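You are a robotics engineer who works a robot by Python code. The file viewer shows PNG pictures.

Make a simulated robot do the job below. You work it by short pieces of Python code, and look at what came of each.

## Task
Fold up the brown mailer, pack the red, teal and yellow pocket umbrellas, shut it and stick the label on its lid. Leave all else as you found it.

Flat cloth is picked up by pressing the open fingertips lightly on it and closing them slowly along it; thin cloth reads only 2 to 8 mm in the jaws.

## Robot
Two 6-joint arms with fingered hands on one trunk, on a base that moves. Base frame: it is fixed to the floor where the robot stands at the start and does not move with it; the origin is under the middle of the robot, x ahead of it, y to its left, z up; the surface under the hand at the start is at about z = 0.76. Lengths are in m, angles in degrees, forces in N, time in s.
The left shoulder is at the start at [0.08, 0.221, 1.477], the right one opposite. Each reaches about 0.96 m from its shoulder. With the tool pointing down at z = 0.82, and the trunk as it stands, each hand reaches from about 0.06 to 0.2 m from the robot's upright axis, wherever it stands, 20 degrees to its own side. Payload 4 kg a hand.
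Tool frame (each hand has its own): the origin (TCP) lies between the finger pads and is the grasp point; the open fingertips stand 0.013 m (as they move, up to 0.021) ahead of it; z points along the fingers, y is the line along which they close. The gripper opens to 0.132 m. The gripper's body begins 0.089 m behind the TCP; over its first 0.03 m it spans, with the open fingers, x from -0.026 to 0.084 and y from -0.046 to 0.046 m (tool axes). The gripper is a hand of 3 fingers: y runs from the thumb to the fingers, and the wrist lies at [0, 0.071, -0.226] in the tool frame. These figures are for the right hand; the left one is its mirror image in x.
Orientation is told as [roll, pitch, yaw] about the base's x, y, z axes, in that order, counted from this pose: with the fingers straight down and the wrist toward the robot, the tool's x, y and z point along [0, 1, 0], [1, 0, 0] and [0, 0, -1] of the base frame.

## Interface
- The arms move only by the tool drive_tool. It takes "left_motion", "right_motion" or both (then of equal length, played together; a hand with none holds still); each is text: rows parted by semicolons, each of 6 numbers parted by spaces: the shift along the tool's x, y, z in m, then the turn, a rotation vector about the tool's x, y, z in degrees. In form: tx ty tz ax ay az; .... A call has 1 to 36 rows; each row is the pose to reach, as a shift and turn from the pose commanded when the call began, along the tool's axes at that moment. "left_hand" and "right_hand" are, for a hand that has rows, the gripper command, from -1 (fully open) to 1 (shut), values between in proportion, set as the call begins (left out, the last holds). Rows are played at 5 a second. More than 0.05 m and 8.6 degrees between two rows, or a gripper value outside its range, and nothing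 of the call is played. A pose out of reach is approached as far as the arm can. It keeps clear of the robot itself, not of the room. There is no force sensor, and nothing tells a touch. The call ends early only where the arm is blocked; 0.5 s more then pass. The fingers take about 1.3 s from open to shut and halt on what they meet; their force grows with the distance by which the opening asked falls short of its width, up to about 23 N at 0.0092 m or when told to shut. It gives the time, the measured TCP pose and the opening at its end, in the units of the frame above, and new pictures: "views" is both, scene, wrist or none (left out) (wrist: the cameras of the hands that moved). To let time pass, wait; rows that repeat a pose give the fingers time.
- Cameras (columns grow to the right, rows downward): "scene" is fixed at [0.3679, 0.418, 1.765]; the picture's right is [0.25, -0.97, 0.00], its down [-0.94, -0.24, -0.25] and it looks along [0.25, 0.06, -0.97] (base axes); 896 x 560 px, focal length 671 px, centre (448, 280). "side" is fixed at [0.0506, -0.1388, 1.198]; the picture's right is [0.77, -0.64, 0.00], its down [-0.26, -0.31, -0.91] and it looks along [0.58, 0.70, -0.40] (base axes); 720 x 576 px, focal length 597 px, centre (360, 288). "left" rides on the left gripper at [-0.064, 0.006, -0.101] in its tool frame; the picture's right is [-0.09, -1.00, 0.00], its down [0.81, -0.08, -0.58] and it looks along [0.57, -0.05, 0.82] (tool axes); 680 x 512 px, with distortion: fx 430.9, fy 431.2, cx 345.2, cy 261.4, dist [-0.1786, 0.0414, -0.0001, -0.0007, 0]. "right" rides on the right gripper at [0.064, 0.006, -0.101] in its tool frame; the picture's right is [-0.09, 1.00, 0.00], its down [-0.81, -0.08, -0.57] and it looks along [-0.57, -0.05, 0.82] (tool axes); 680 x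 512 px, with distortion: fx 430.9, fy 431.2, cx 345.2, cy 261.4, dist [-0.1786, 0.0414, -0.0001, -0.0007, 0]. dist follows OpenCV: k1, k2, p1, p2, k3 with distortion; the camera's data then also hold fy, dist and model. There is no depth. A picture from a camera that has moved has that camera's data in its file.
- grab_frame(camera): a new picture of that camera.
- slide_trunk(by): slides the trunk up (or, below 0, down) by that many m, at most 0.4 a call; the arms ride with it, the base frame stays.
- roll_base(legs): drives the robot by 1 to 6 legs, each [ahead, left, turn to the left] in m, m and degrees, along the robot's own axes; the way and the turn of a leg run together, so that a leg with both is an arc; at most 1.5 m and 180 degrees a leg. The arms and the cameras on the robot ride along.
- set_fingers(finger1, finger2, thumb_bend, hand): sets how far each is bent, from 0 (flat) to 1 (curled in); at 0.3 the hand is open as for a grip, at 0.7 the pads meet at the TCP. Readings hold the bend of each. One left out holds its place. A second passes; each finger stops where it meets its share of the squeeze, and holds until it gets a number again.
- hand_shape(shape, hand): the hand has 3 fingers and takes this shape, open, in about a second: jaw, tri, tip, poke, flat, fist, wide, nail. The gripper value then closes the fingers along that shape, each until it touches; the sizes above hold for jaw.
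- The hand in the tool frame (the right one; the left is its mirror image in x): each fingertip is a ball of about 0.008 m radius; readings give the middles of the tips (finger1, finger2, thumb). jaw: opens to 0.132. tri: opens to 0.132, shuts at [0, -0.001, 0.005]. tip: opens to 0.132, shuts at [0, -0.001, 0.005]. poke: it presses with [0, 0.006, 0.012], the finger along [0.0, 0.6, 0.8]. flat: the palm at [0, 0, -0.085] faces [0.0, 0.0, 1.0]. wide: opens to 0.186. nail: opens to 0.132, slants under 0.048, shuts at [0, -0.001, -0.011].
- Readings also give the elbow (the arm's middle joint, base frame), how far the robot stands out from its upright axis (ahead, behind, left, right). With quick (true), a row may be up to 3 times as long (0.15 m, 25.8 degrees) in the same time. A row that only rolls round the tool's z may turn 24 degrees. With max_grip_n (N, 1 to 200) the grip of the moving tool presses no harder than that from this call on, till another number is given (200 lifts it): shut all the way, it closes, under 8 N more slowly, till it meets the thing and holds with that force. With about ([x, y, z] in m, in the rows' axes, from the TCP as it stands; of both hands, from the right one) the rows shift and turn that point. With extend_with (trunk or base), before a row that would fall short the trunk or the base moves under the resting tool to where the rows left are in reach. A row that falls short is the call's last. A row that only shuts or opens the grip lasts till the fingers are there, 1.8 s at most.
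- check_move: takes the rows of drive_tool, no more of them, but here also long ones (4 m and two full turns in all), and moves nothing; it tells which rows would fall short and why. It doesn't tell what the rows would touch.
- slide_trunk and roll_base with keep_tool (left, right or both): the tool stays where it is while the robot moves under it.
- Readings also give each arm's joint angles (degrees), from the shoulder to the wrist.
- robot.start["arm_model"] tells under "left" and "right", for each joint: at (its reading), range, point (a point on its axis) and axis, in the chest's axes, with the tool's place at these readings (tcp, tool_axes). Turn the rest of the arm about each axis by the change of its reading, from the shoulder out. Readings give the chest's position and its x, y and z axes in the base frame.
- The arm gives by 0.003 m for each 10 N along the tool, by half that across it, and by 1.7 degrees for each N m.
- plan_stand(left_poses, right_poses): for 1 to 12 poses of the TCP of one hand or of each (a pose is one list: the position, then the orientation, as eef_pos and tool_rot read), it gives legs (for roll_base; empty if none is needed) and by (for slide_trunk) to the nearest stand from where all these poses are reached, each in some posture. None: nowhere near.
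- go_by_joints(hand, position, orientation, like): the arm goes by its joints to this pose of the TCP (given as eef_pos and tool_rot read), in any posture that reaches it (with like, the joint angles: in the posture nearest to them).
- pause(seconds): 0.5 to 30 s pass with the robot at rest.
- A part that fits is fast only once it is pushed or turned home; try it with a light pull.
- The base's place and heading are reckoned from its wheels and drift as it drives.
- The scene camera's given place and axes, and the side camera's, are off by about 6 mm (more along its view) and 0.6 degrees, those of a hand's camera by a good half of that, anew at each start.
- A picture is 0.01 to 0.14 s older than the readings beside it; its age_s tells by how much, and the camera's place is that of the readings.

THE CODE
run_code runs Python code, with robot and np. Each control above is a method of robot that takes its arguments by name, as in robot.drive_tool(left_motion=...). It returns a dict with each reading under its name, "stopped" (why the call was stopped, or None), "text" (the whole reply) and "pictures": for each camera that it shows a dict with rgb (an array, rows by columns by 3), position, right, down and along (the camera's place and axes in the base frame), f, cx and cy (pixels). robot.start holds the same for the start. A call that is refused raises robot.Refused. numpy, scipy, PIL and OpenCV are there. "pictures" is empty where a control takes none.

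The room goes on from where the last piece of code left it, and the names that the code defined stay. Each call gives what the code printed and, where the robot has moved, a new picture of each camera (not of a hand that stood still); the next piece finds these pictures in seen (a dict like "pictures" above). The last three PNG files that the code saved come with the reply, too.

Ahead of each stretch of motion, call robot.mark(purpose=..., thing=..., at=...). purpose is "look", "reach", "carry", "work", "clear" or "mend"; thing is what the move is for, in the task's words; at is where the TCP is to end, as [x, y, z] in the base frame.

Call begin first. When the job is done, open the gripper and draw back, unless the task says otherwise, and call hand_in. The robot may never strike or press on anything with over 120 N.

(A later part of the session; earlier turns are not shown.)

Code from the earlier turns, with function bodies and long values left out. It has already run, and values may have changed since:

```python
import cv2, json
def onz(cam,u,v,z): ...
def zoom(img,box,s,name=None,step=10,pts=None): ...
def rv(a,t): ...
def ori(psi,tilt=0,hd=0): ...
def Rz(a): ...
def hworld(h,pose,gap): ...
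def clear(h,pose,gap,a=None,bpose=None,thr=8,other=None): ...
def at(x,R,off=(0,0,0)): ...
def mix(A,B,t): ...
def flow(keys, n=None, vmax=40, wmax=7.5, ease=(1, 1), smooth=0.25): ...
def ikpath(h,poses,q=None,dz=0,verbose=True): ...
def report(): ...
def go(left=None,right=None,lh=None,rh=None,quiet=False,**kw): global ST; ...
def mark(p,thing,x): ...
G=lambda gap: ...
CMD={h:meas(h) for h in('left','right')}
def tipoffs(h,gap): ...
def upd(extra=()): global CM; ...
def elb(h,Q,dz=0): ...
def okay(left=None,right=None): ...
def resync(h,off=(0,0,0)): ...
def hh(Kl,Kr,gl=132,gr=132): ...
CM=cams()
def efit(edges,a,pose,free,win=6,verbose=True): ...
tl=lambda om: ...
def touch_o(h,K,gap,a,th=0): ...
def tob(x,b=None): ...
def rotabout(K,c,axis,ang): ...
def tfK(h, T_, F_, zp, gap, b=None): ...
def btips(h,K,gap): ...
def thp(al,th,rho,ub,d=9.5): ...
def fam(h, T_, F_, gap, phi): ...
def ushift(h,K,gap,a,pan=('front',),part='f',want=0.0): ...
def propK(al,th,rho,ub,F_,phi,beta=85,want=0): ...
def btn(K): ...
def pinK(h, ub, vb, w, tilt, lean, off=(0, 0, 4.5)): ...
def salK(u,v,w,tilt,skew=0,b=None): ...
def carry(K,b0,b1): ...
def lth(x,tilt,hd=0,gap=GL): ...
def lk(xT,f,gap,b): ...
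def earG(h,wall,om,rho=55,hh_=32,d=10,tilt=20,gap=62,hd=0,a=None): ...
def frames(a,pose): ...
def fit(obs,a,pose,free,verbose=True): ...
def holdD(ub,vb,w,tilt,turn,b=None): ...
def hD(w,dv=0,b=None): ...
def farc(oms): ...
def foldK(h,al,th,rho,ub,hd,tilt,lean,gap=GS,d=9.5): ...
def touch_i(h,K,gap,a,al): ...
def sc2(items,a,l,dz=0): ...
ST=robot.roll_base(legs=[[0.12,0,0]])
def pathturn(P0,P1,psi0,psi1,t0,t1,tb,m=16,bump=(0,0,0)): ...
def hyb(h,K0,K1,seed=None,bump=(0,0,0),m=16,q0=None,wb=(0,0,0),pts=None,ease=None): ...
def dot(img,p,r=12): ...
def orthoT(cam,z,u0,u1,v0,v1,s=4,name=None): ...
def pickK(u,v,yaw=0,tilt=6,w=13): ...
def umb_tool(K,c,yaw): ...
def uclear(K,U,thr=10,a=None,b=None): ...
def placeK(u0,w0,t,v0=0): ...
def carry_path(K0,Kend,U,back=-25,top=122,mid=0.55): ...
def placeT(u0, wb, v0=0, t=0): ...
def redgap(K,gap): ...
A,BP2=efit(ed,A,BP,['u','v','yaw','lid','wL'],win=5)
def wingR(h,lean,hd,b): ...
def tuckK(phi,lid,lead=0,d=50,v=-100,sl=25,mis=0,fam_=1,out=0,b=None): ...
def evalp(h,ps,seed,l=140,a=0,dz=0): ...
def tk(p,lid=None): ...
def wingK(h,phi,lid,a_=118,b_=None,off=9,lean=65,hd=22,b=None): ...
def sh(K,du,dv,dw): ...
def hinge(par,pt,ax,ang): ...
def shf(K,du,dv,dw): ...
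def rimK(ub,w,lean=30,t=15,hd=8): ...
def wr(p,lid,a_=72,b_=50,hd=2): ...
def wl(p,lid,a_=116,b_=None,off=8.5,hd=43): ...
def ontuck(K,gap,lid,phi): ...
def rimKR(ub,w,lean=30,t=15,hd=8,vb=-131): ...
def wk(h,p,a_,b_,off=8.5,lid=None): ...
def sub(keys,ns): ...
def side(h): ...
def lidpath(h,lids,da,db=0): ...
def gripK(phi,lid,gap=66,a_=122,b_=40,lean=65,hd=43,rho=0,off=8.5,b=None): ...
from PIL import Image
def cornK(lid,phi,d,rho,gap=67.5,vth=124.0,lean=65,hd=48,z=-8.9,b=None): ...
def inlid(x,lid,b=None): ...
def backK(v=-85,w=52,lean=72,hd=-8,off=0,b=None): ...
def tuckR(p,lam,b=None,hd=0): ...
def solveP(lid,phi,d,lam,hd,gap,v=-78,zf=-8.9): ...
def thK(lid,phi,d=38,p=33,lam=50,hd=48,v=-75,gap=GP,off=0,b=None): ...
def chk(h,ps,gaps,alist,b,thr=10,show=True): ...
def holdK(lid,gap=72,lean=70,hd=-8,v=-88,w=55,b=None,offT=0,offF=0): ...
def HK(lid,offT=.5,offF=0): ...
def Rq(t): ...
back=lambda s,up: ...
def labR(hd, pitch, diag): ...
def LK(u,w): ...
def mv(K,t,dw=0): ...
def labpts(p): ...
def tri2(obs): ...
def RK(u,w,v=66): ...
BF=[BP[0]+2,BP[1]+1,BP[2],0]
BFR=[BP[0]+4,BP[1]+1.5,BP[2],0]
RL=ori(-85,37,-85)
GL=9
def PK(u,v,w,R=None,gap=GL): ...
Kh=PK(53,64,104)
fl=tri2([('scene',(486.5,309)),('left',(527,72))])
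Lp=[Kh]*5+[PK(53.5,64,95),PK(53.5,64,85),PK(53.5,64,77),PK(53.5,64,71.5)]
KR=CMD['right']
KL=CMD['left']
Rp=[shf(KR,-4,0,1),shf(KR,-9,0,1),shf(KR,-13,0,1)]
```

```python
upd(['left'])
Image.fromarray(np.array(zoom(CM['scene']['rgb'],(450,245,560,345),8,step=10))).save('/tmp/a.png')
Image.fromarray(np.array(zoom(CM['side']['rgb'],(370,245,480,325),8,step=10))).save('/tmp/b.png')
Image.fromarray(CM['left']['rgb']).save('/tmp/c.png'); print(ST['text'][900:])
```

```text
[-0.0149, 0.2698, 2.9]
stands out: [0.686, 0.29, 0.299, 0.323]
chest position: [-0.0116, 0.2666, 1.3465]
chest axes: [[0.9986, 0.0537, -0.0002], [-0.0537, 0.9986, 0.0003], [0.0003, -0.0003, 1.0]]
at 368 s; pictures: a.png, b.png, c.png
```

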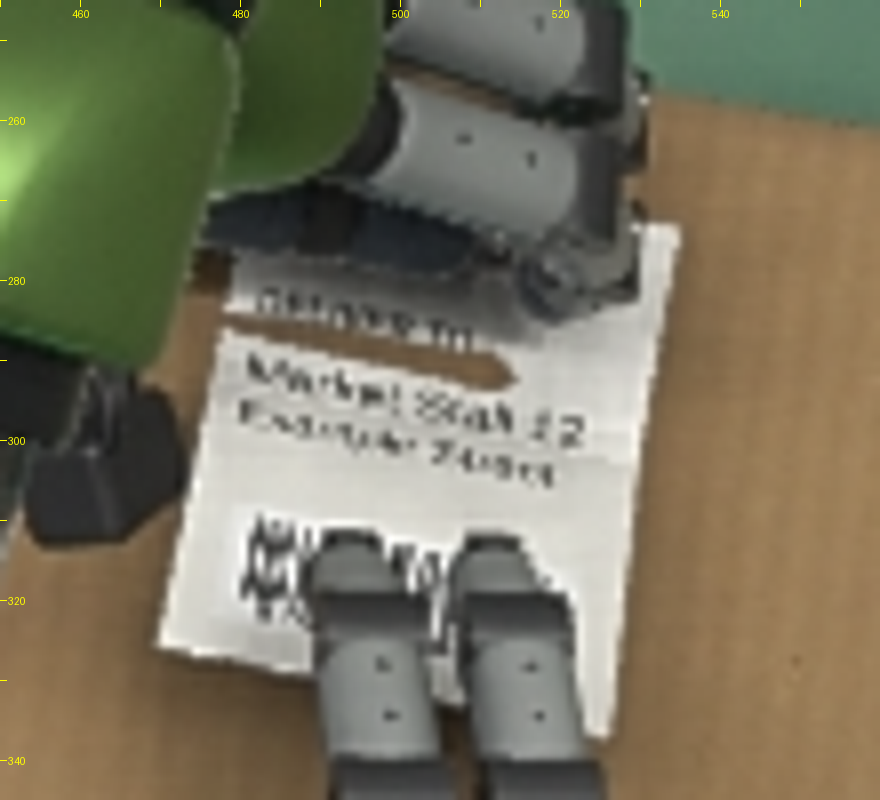

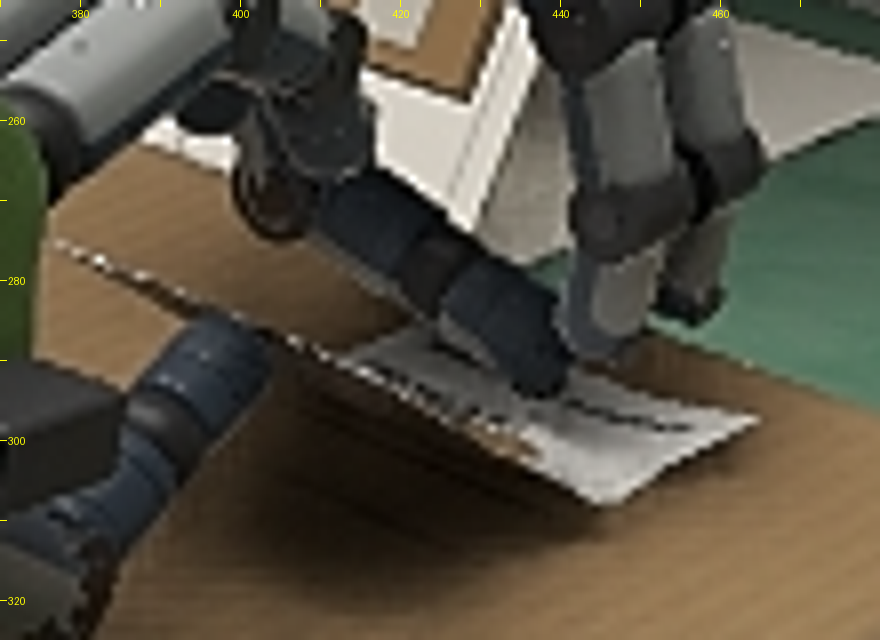

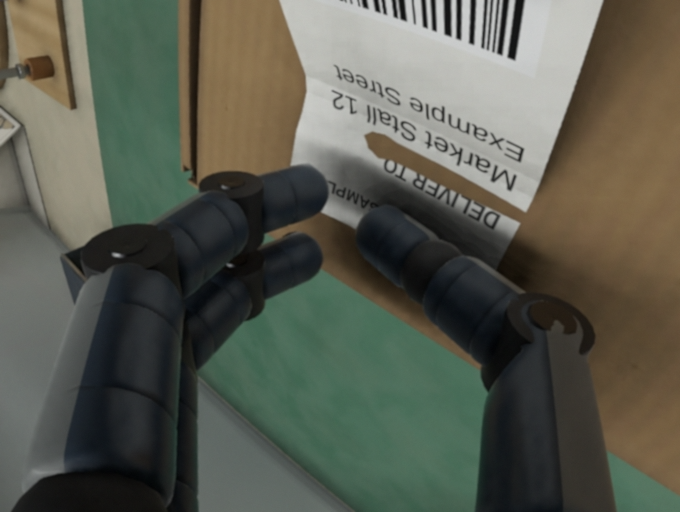

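```python
resync('left'); KL=CMD['left']; KR=CMD['right']; print(KL[0].round(1))
Lp=[shf(KL,0,0,-4),shf(KL,0,0,-6.5)]+[shf(KL,0,0,-6.5)]*4
Rp=[shf(KR,-1,0,0),shf(KR,-4,0,0),shf(KR,-9,0,0),shf(KR,-15,0,0),shf(KR,-21,0,0),shf(KR,-26,0,0)]
print([clear('right',K,36,A,BFR,8) for K in Rp[::2]])
mark('clear','label',Rp[-1][0]); go(left=Lp,right=Rp)
```

```text
[55.3 55.  99.1]
['front/th:2 lid/th:3 tuck/th:4', 'front/th:0 lid/th:6 tuck/th:7', 'front/th:3']
left tcp [54.5 56.3 97.7] off [-0.8  1.3  5.1] rot off 0.3 gap 8.5 q [  -6.   31.   72.   -3. -103.  -79.] tips [[44.1, 43.3, 100.9], [68.2, 43.2, 100.9], [53.7, 64.1, 86.3]]
right tcp [-57.9  58.7 136. ] off [-0.4  0.5  1.2] rot off 0.3 gap 22.3 q [-45.  -2. 104. -20. -66.  38.] tips [[-51.8, 70.7, 154.5], [-47.4, 46.8, 152.5], [-57.4, 59.5, 115.2]]
t 370.2 stopped None chest z 1.3459
at 370 s; pictures: scene, right, side
```

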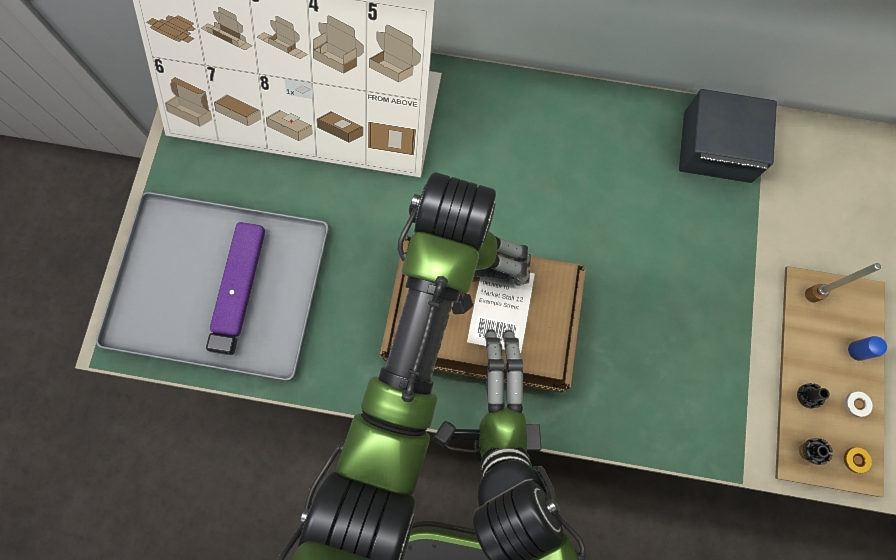

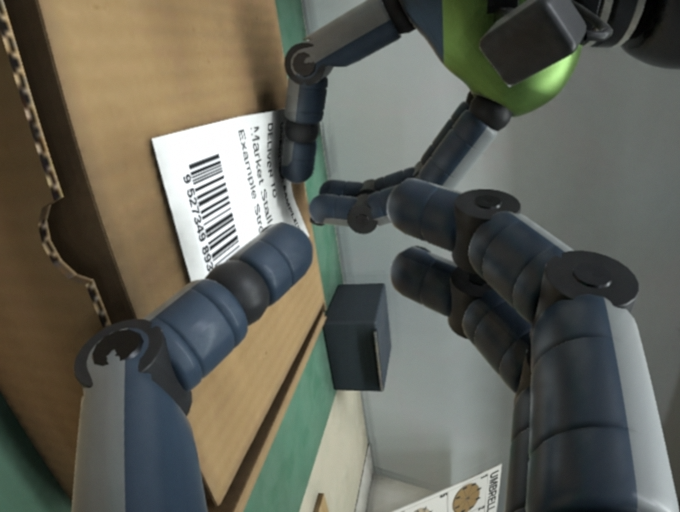

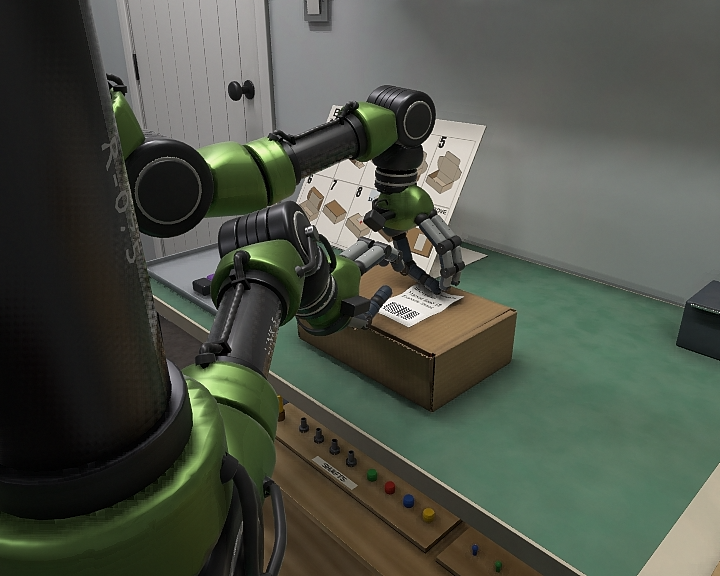

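```python
KL=CMD['left']; KR=CMD['right']
Lp=[shf(KL,0,0,8),shf(KL,0,2,18),shf(KL,0,5,26),shf(KL,0,6,28)]
Rp=[shf(KR,-10,-5,2),shf(KR,-30,-28,4),shf(KR,-46,-62,2),shf(KR,-52,-80,-2)]
print([clear('right',K,22,A,BFR,8) for K in Rp]); Q=ikpath('right',Rp)
if okay(left=Lp,right=Rp):
    mark('clear','label',Lp[-1][0]); go(left=Lp,right=Rp)
```

```text
['', '', '', '']
right 4 rows; end q [-40. -16. 117. -18. -64.  33.] margins [ 62.  50.  30. 143.  48. 134.] min|q6| 64 step 5 err 0.0000 elbow [-582. -283.  213.]
left tcp [ 51.8  61.9 111.8] off [-3.5  0.9 -8.8] rot off 0.6 gap 8.5 q [  -5.   31.   75.   -3. -106.  -79.] tips [[41.4, 48.9, 115.2], [65.5, 48.8, 114.9], [51.4, 70.0, 100.6]]
right tcp [-112.7  -21.   132.3] off [-3.1  0.8 -0.5] rot off 0.4 gap 22.3 q [-41. -17. 118. -18. -64.  34.] tips [[-106.5, -9.0, 150.8], [-102.0, -32.9, 148.7], [-112.1, -20.2, 111.5]]
t 372.3 stopped None chest z 1.3469
at 372 s; pictures: scene, right, left, side
```

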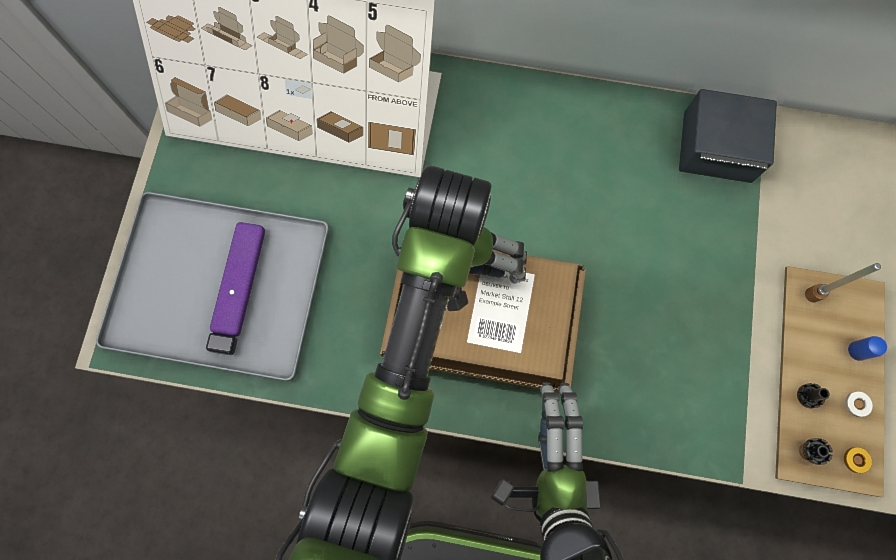

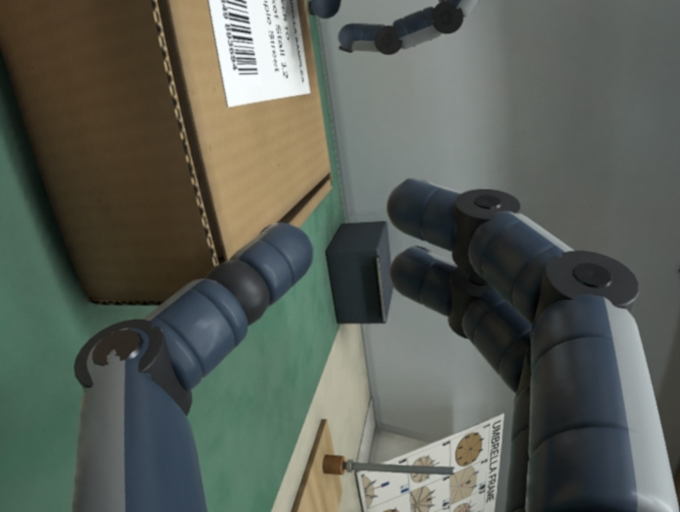

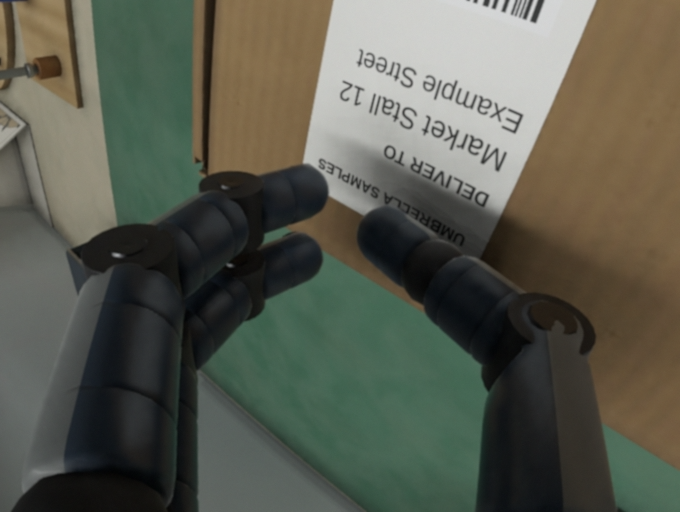

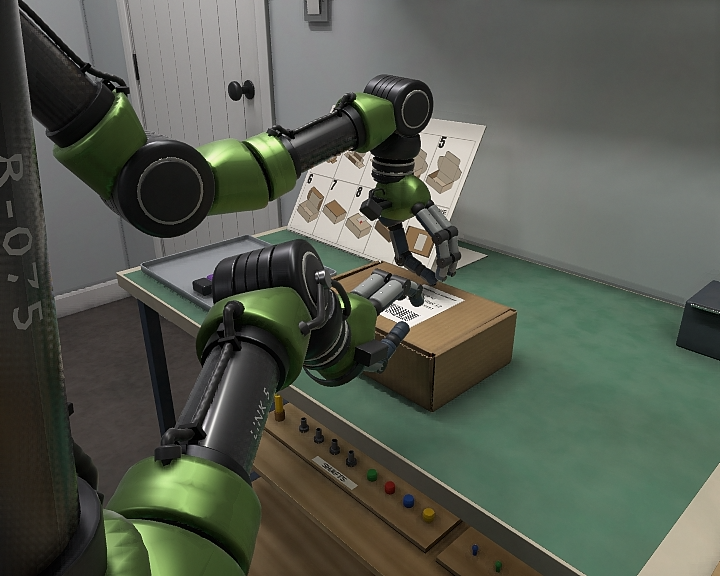

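```python
upd()
CMD['left']=(CMD['left'][0]-np.array([1.1,-1.3,8.4]),RL); report()
Image.fromarray(np.array(zoom(CM['scene']['rgb'],(430,245,600,400),6,step=10))).save('/tmp/a.png')
for nm,pxy in (('FR',(534.5,273.5)),('NR',(521,352.5)),('NL',(467.5,343)),('FL',(481,265))): print(nm,np.round(onz(CM['scene'],*pxy,78),1))
print(np.round(onz(CM['left'],303,170,79),1),np.round(onz(CM['right'],228,107,77),1),np.round(onz(CM['right'],310,93,79),1))
```

```text
left tcp [ 51.8  61.9 111.8] off [-2.4 -0.4 -0.4] rot off 0.2 gap 8.5 q [  -5.   31.   75.   -3. -106.  -79.] tips [[41.4, 48.9, 115.2], [65.5, 48.8, 114.9], [51.4, 70.0, 100.6]]
right tcp [-112.7  -21.   132.3] off [-3.1  0.8 -0.5] rot off 0.4 gap 22.3 q [-41. -17. 118. -18. -64.  34.] tips [[-106.5, -9.0, 150.8], [-102.0, -32.9, 148.7], [-112.1, -20.2, 111.5]]
t 372.3 stopped None chest z 1.3469
FR [61.5 20.  78. ]
NR [-54.4  22.8  78. ]
NL [-54.  98.  78.]
FL [60.8 97.4 78. ]
[57.4 21.1 79. ] [-48.1  20.5  77. ] [74.4 17.2 79. ]
at 372 s; pictures: a.png
```

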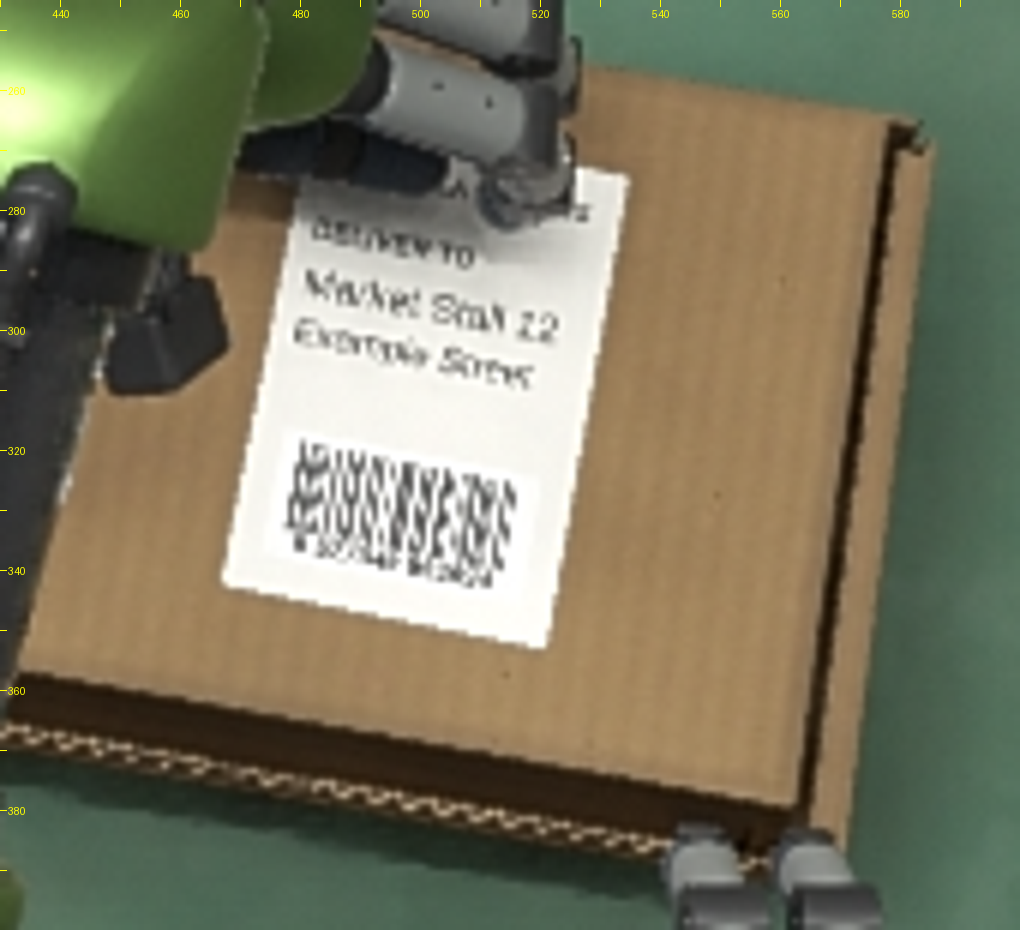

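```python
RW=ori(-85,40,-85)
def WK(u,dv,dz=0,R=None):
    w=87.3-(53-u)*0.045-2.8+dz
    return at([u+2.2,60.6+dv+0.4-(u-5)*0.017,w],RW if R is None else R,tipoffs('left',8.5)[2])
Rm_=mix((np.zeros(3),RL),(np.zeros(3),RW),.6)[1]
Lp=[WK(53,10,8,Rm_),WK(53,10,1.5),WK(51,10),WK(36,10),WK(12,10),WK(-14,10),WK(-34,10),WK(-44,10)]
Q=ikpath('left',Lp); print(hh(Lp[-1],CMD['right'],9,22),hh(WK(-44,-30),CMD['right'],9,22))
n,c,r=hworld('left',WK(0,0,2.8),8.5); print([(n[i],round(c[i,2]-r[i],1)) for i in range(len(n)) if c[i,2]-r[i]<88])
if okay(left=Lp):
    mark('work','label',Lp[-1][0]); go(left=Lp)
```

```text
left 8 rows; end q [  -5.   15.   94.    0. -109.  -79.] margins [102.  81.  53. 163.   6.  92.] min|q6| 102 step 6 err 0.0000 elbow [-383.  189.  234.]
(62, 'f1', 'f1tip') (37, 'f1', 'f1tip')
[('th', np.float64(85.7)), ('th', np.float64(83.9)), ('th', np.float64(82.0)), ('th', np.float64(80.2)), ('th', np.float64(78.4)), ('th', np.float64(77.7)), ('th', np.float64(77.1)), ('th', np.float64(76.5)), ('thtip', np.float64(75.9))]
left tcp [-40.6  65.5  94.7] off [0.6 0.6 3.4] rot off 0.4 gap 8.5 q [  -5.   15.   95.   -0. -110.  -79.] tips [[-51.0, 52.6, 98.6], [-26.9, 52.6, 98.6], [-41.6, 73.0, 84.4]]
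right tcp [-112.8  -21.3  131.8] off [-3.3  0.5 -1. ] rot off 0.4 gap 22.3 q [-41. -17. 118. -18. -64.  34.] tips [[-106.6, -9.3, 150.3], [-102.2, -33.2, 148.2], [-112.2, -20.5, 111.0]]
t 374.4 stopped None chest z 1.3467
at 374 s; pictures: scene, left, side
```

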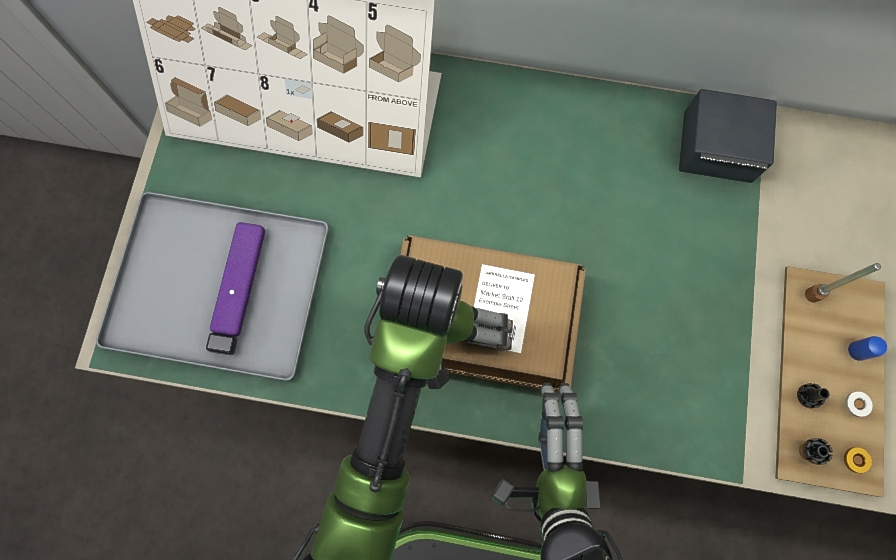

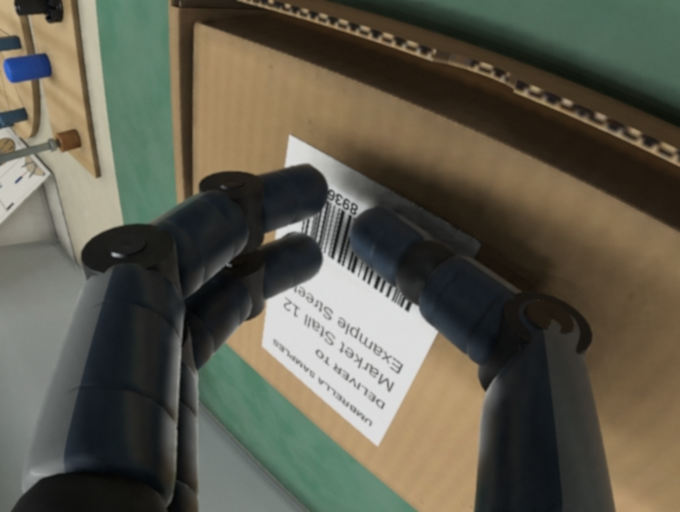

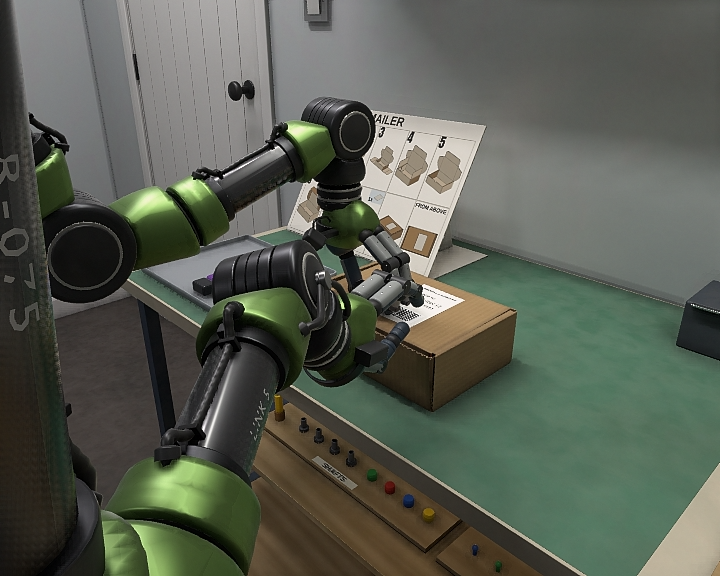

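```python
dn=.6
pts=[(-46,0),(-44,-10),(-22,-10),(6,-10),(34,-10),(54,-11),(55,-30),(54,-30),(32,-30),(4,-30),(-26,-30),(-45,-30),(-46,-29),(-46,-10),(-46,12),(-46,30),(-45,30),(-24,30),(5,30),(34,30),(54,30),(55,29),(55,10),(55,-4)]
Lp=[WK(u,dv,dn*(55-u)/100) for u,dv in pts]
Lp+=[shf(Lp[-1],0,0,7)]
KR=CMD['right']; KRe=(np.array([-165,-190,205.]),Rz(-10)@rv([0,1,0],np.radians(14))@KR[1])
Rp=flow([KR,shf(KR,-22,-50,22),KRe],vmax=34,smooth=.4); Rp=Rp+[Rp[-1]]*(len(Lp)-len(Rp))
Q=ikpath('left',Lp); print(elb('left',Q)[0][:,1].min().round()); Q=ikpath('right',Rp); print(np.abs(elb('right',Q)[0][:,1]+16).min().round(),[clear('right',K,132,A,BFR,12) for K in Rp[:5]])
if okay(left=Lp,right=Rp):
    mark('work','label',Lp[-1][0]); go(left=Lp,right=Rp)
```

```text
left 25 rows; end q [  -5.   32.   70.    0. -102.  -79.] margins [ 98.  81.  53. 164.   6.  90.] min|q6| 101 step 7 err 0.0001 elbow [-290.  177.  287.]
167.0
right 25 rows; end q [-12. -27. 144.  -0. -90.  14.] margins [ 68.  39.   3. 147.  25. 140.] min|q6| 64 step 6 err 0.0000 elbow [-659. -266.  233.]
250.0 ['', '', '', '', '']
left tcp [ 58.8  49.7 103.4] off [1.  0.5 0.6] rot off 0.4 gap 7.9 q [  -6.   31.   72.   -0. -103.  -78.] tips [[48.3, 35.3, 107.7], [72.5, 36.8, 107.2], [57.6, 59.9, 87.5]]
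right tcp [-168.5 -189.8  206.8] off [-3.5  0.2  1.8] rot off 0.4 gap 22.3 q [-11. -28. 145.   0. -90.  13.] tips [[-156.2, -179.7, 223.2], [-156.5, -203.9, 220.2], [-172.9, -188.3, 186.5]]
t 380.1 stopped None chest z 1.3465
at 380 s; pictures: scene, right, left, side
```

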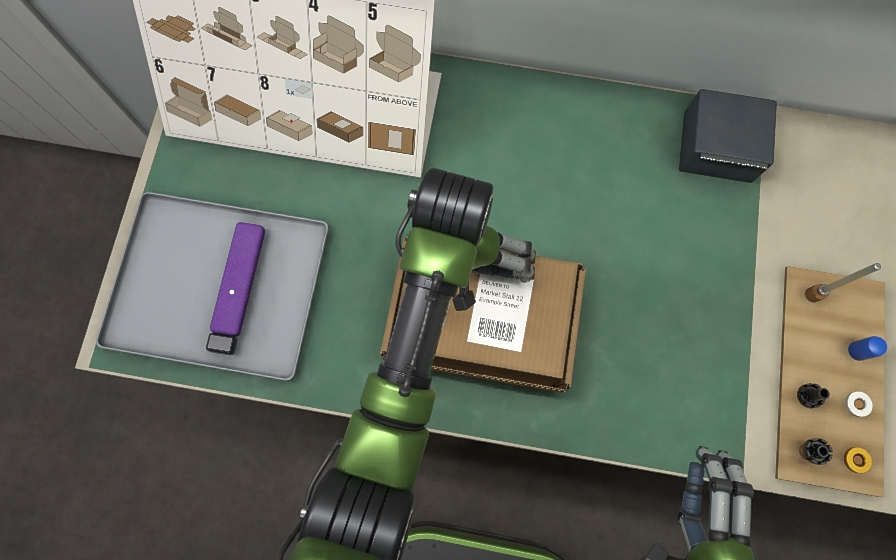

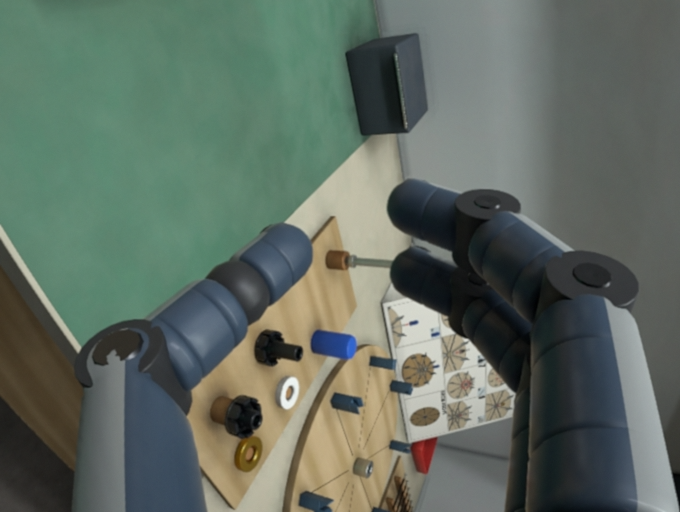

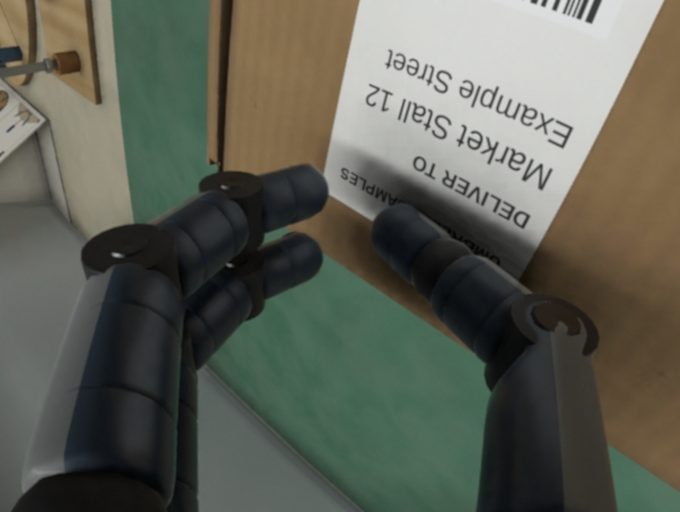

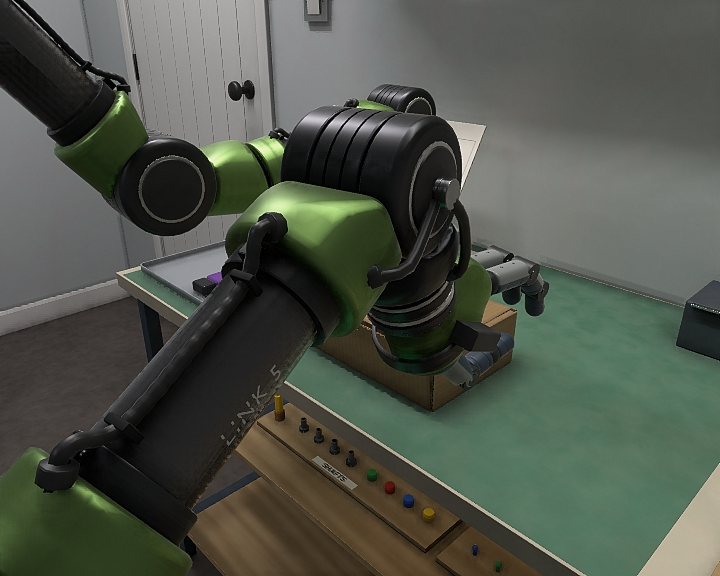

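```python
KL=CMD['left']; KR=CMD['right']
KLe=(np.array([-105,235,215.]),ori(-45,62,-45))
K1=(KL[0]+[-6,14,52],mix(KL,KLe,.12)[1]); K2=(KL[0]+[-30,50,84],mix(KL,KLe,.3)[1])
L1=[shf(KL,0,0,10),mix(KL,K1,.6),mix(K1,K2,.2),K2]
L2=flow([K2,KLe],vmax=40,ease=(0,1))
KRe=(np.array([-140,-275,215.]),Rz(-8)@KR[1]); R2=flow([KR,KRe],n=len(L2))
Q=ikpath('left',L1+L2); print(np.abs(elb('left',Q)[0][:,1]+16).min().round(),[clear('left',K,132,A,BF,15) for K in [K2]+L2])
Q=ikpath('right',R2); print([clear('right',K,132,A,BFR,30) for K in R2])
if okay(left=L1+L2,right=[KR]*len(L1)+R2):
    mark('clear','brown mailer',KLe[0]); go(left=L1,quiet=True); go(left=L2,right=R2,lh=-1,rh=-1)
```

```text
left 10 rows; end q [  28.   -1.  127.   24. -117.  -59.] margins [ 79.  65.  20. 140.  -3.  93.] min|q6| 104 step 10 err 0.0001 elbow [-488.  218.  210.]
193.0 ['', '', '', '', '', '', '']
right 6 rows; end q [  5. -22. 143.   4. -94.   5.] margins [ 97.  40.   3. 160.  21. 159.] min|q6| 91 step 4 err 0.0000 elbow [-630. -227.  222.]
['', '', '', '', '', '']
left hand would fall short: row 4, 5, 6, 7, 8, 9, 10 (row 4: joint 5 at its end (1 is at the shoulder); short by 0.006 m and 1.0 degrees; the last pose is in reach with the trunk moved by 0.05 m; with extend_with the robot looks for a place from which the rows are in reach)
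left fingertips at the last pose, as now bent (base frame): [[0.463, 0.536, 0.986], [0.48, 0.553, 0.985], [0.461, 0.554, 0.958]]
right fingertips at the last pose, as now bent (base frame): [[0.478, 0.051, 0.994], [0.475, 0.0
at 380 s; pictures: scene, side
```

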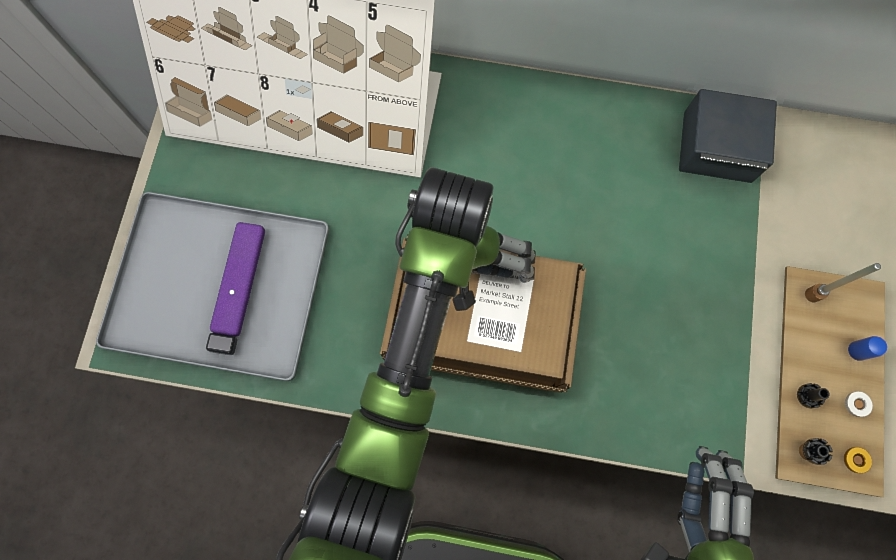

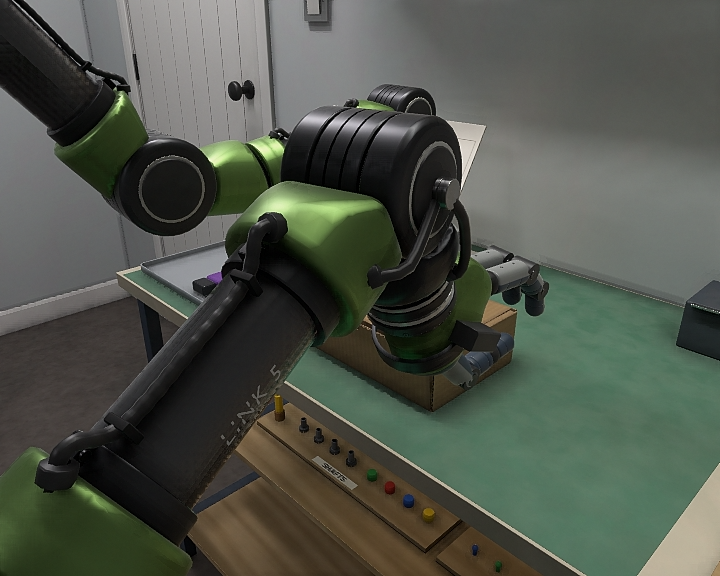

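```python
KLe=(np.array([-95,250,210.]),ori(-40,78,-40))
K1=(KL[0]+[-6,14,50],mix(KL,KLe,.17)[1]); K2=(KL[0]+[-28,48,78],mix(KL,KLe,.36)[1])
L1=[(KL[0]+[0,0,10],mix(KL,KLe,.02)[1]),mix(KL,K1,.6),mix(K1,K2,.2),K2]
L2=flow([K2,KLe],vmax=40,ease=(0,1)); R2=flow([KR,KRe],n=len(L2))
Q=ikpath('left',L1+L2); print(np.abs(elb('left',Q)[0][:,1]+16).min().round(),[clear('left',K,9,A,BF,6) for K in L1],[clear('left',K,132,A,BF,15) for K in [K2]+L2])
if okay(left=L1+L2,right=[KR]*len(L1)+R2):
    mark('clear','brown mailer',KLe[0]); go(left=L1,quiet=True); go(left=L2,right=R2,lh=-1,rh=-1)
```

```text
left 10 rows; end q [  35.   -6.  122.   37. -101.  -62.] margins [ 72.  60.  25. 127.   6.  94.] min|q6| 101 step 10 err 0.0001 elbow [-521.  201.  209.]
194.0 ['', '', '', ''] ['', '', '', '', '', '', '']
Traceback (most recent call last):
  File "code321", line 7, in <module>
    mark('clear','brown mailer',KLe[0]); go(left=L1,quiet=True); go(left=L2,right=R2,lh=-1,rh=-1)
                                         ~~^^^^^^^^^^^^^^^^^^^^
  File "code15", line 51, in go
    ST=robot.drive_tool(**a)
Refused: row 4 steps farther than a row can; nothing moved
at 380 s; pictures: scene, side
```

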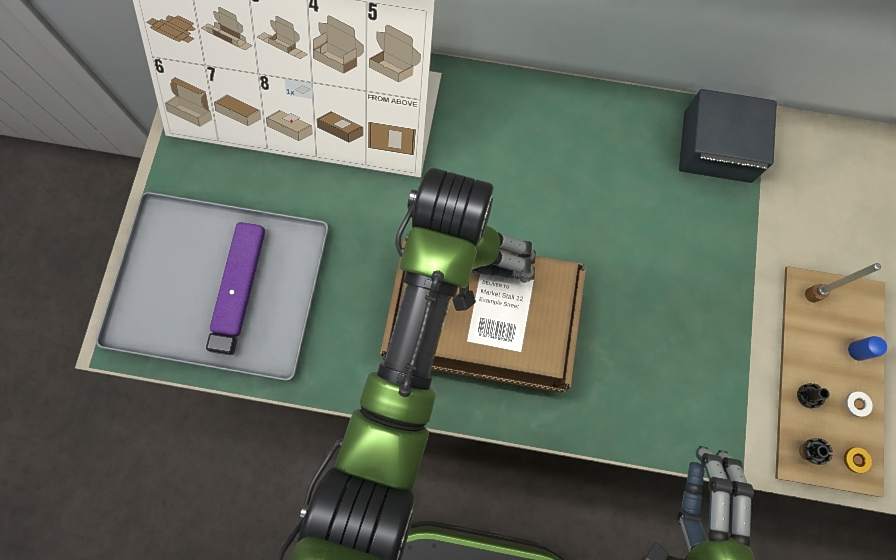

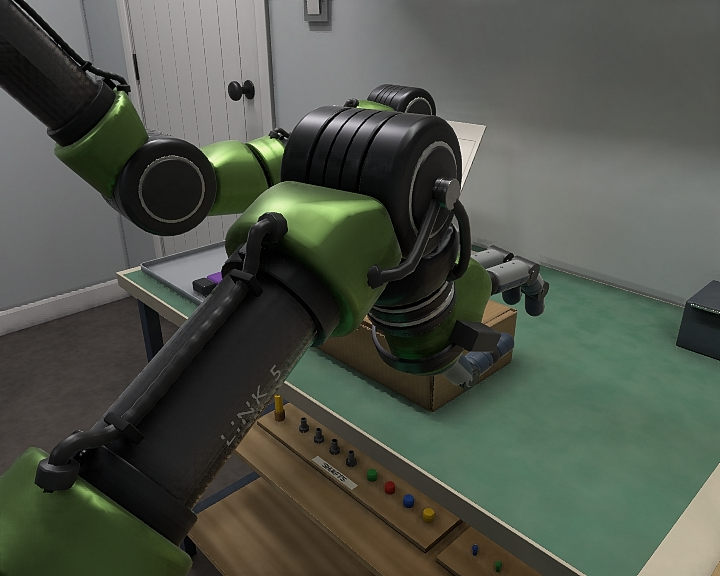

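```python
L1=[(KL[0]+[0,0,10],mix(KL,KLe,.02)[1]),mix(KL,K1,.55),K1,mix(K1,K2,.5),K2]
if okay(left=L1+L2,right=[KR]*len(L1)+R2):
    mark('clear','brown mailer',KLe[0]); go(left=L1,quiet=True); go(left=L2,right=R2,lh=-1,rh=-1)
```

```text
left tcp [-99.4 249.2 208.9] off [-4.4 -0.8 -1.1] rot off 0.5 gap 132.2 q [  35.   -8.  124.   37. -102.  -62.] tips [[-91.2, 227.0, 280.2], [-74.6, 244.2, 279.6], [-108.6, 257.2, 134.0]]
right tcp [-144.8 -275.4  216.5] off [-4.8 -0.4  1.5] rot off 0.5 gap 130.6 q [  7. -23. 144.   6. -94.   4.] tips [[-110.4, -277.2, 283.2], [-113.6, -299.4, 280.6], [-169.9, -262.8, 146.9]]
t 383.9 stopped None chest z 1.3468
at 384 s; pictures: scene, right, left, side
```

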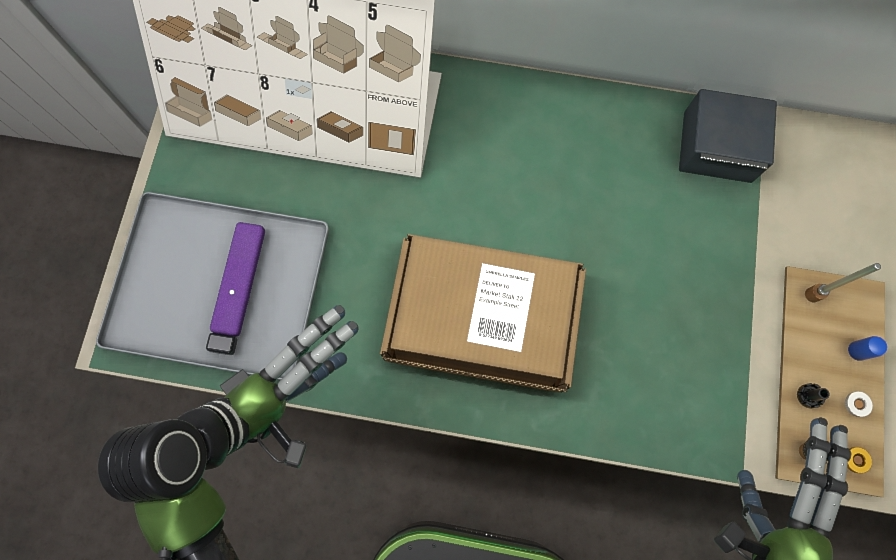

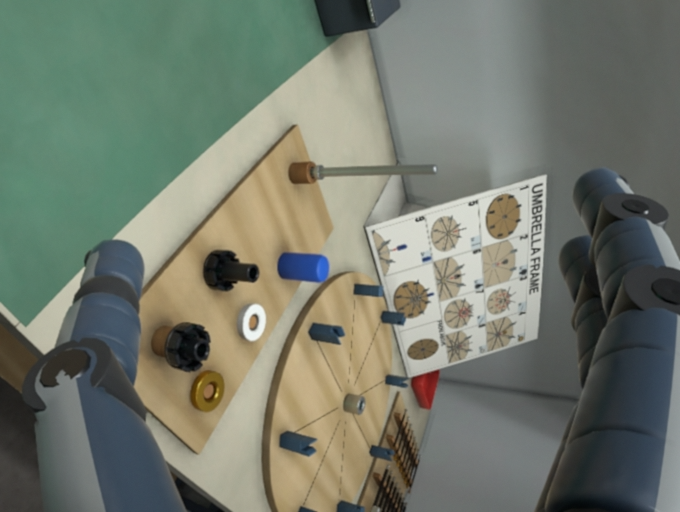

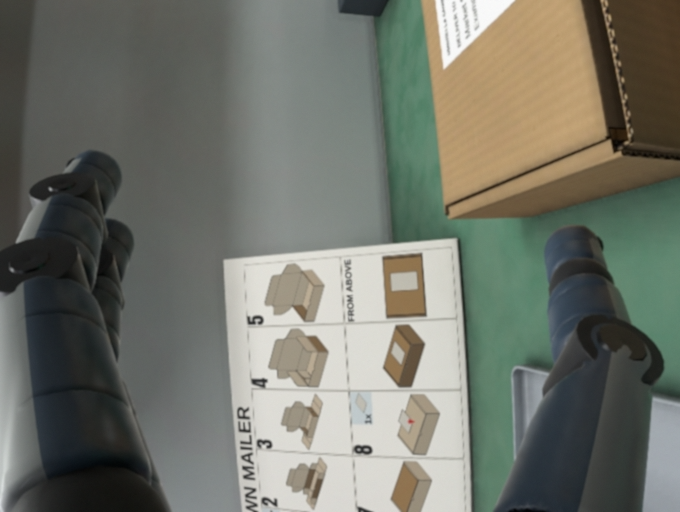

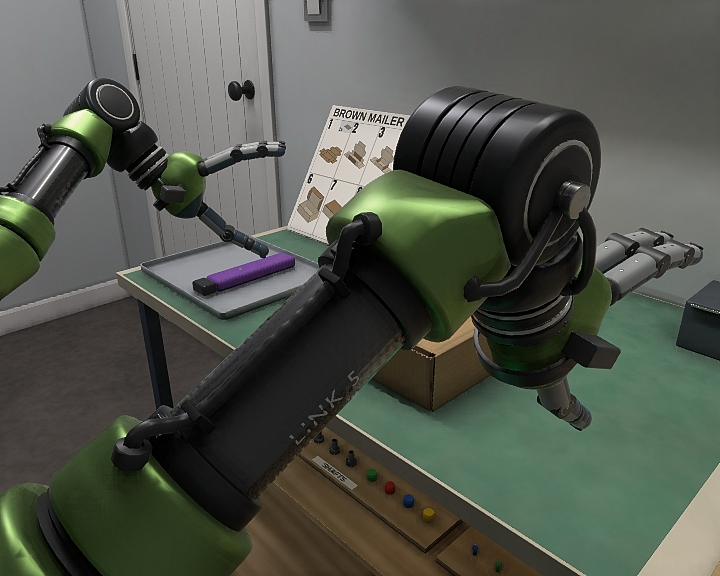

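```python
a0=seen['left']['rgb'].astype(float)
robot.pause(seconds=4)
upd(['scene','left'])
d=np.abs(cv2.GaussianBlur(CM['left']['rgb'].astype(float),(5,5),0)-cv2.GaussianBlur(a0,(5,5),0)).max(2); print('left cam change: max',d[:220,420:].max().round(1))
s0=robot.start['pictures']['scene']['rgb']; s1=CM['scene']['rgb']
Image.fromarray(np.vstack([s0,s1])).save('/tmp/a.png')
Image.fromarray(np.array(zoom(s1,(365,220,605,405),4,step=0))).save('/tmp/b.png')
Image.fromarray(CM['left']['rgb']).crop((410,0,680,230)).resize((1080,920),Image.BICUBIC).save('/tmp/c.png')
```

```text
left cam change: max 53.7
at 388 s; pictures: scene, side, a.png, b.png, c.png
```

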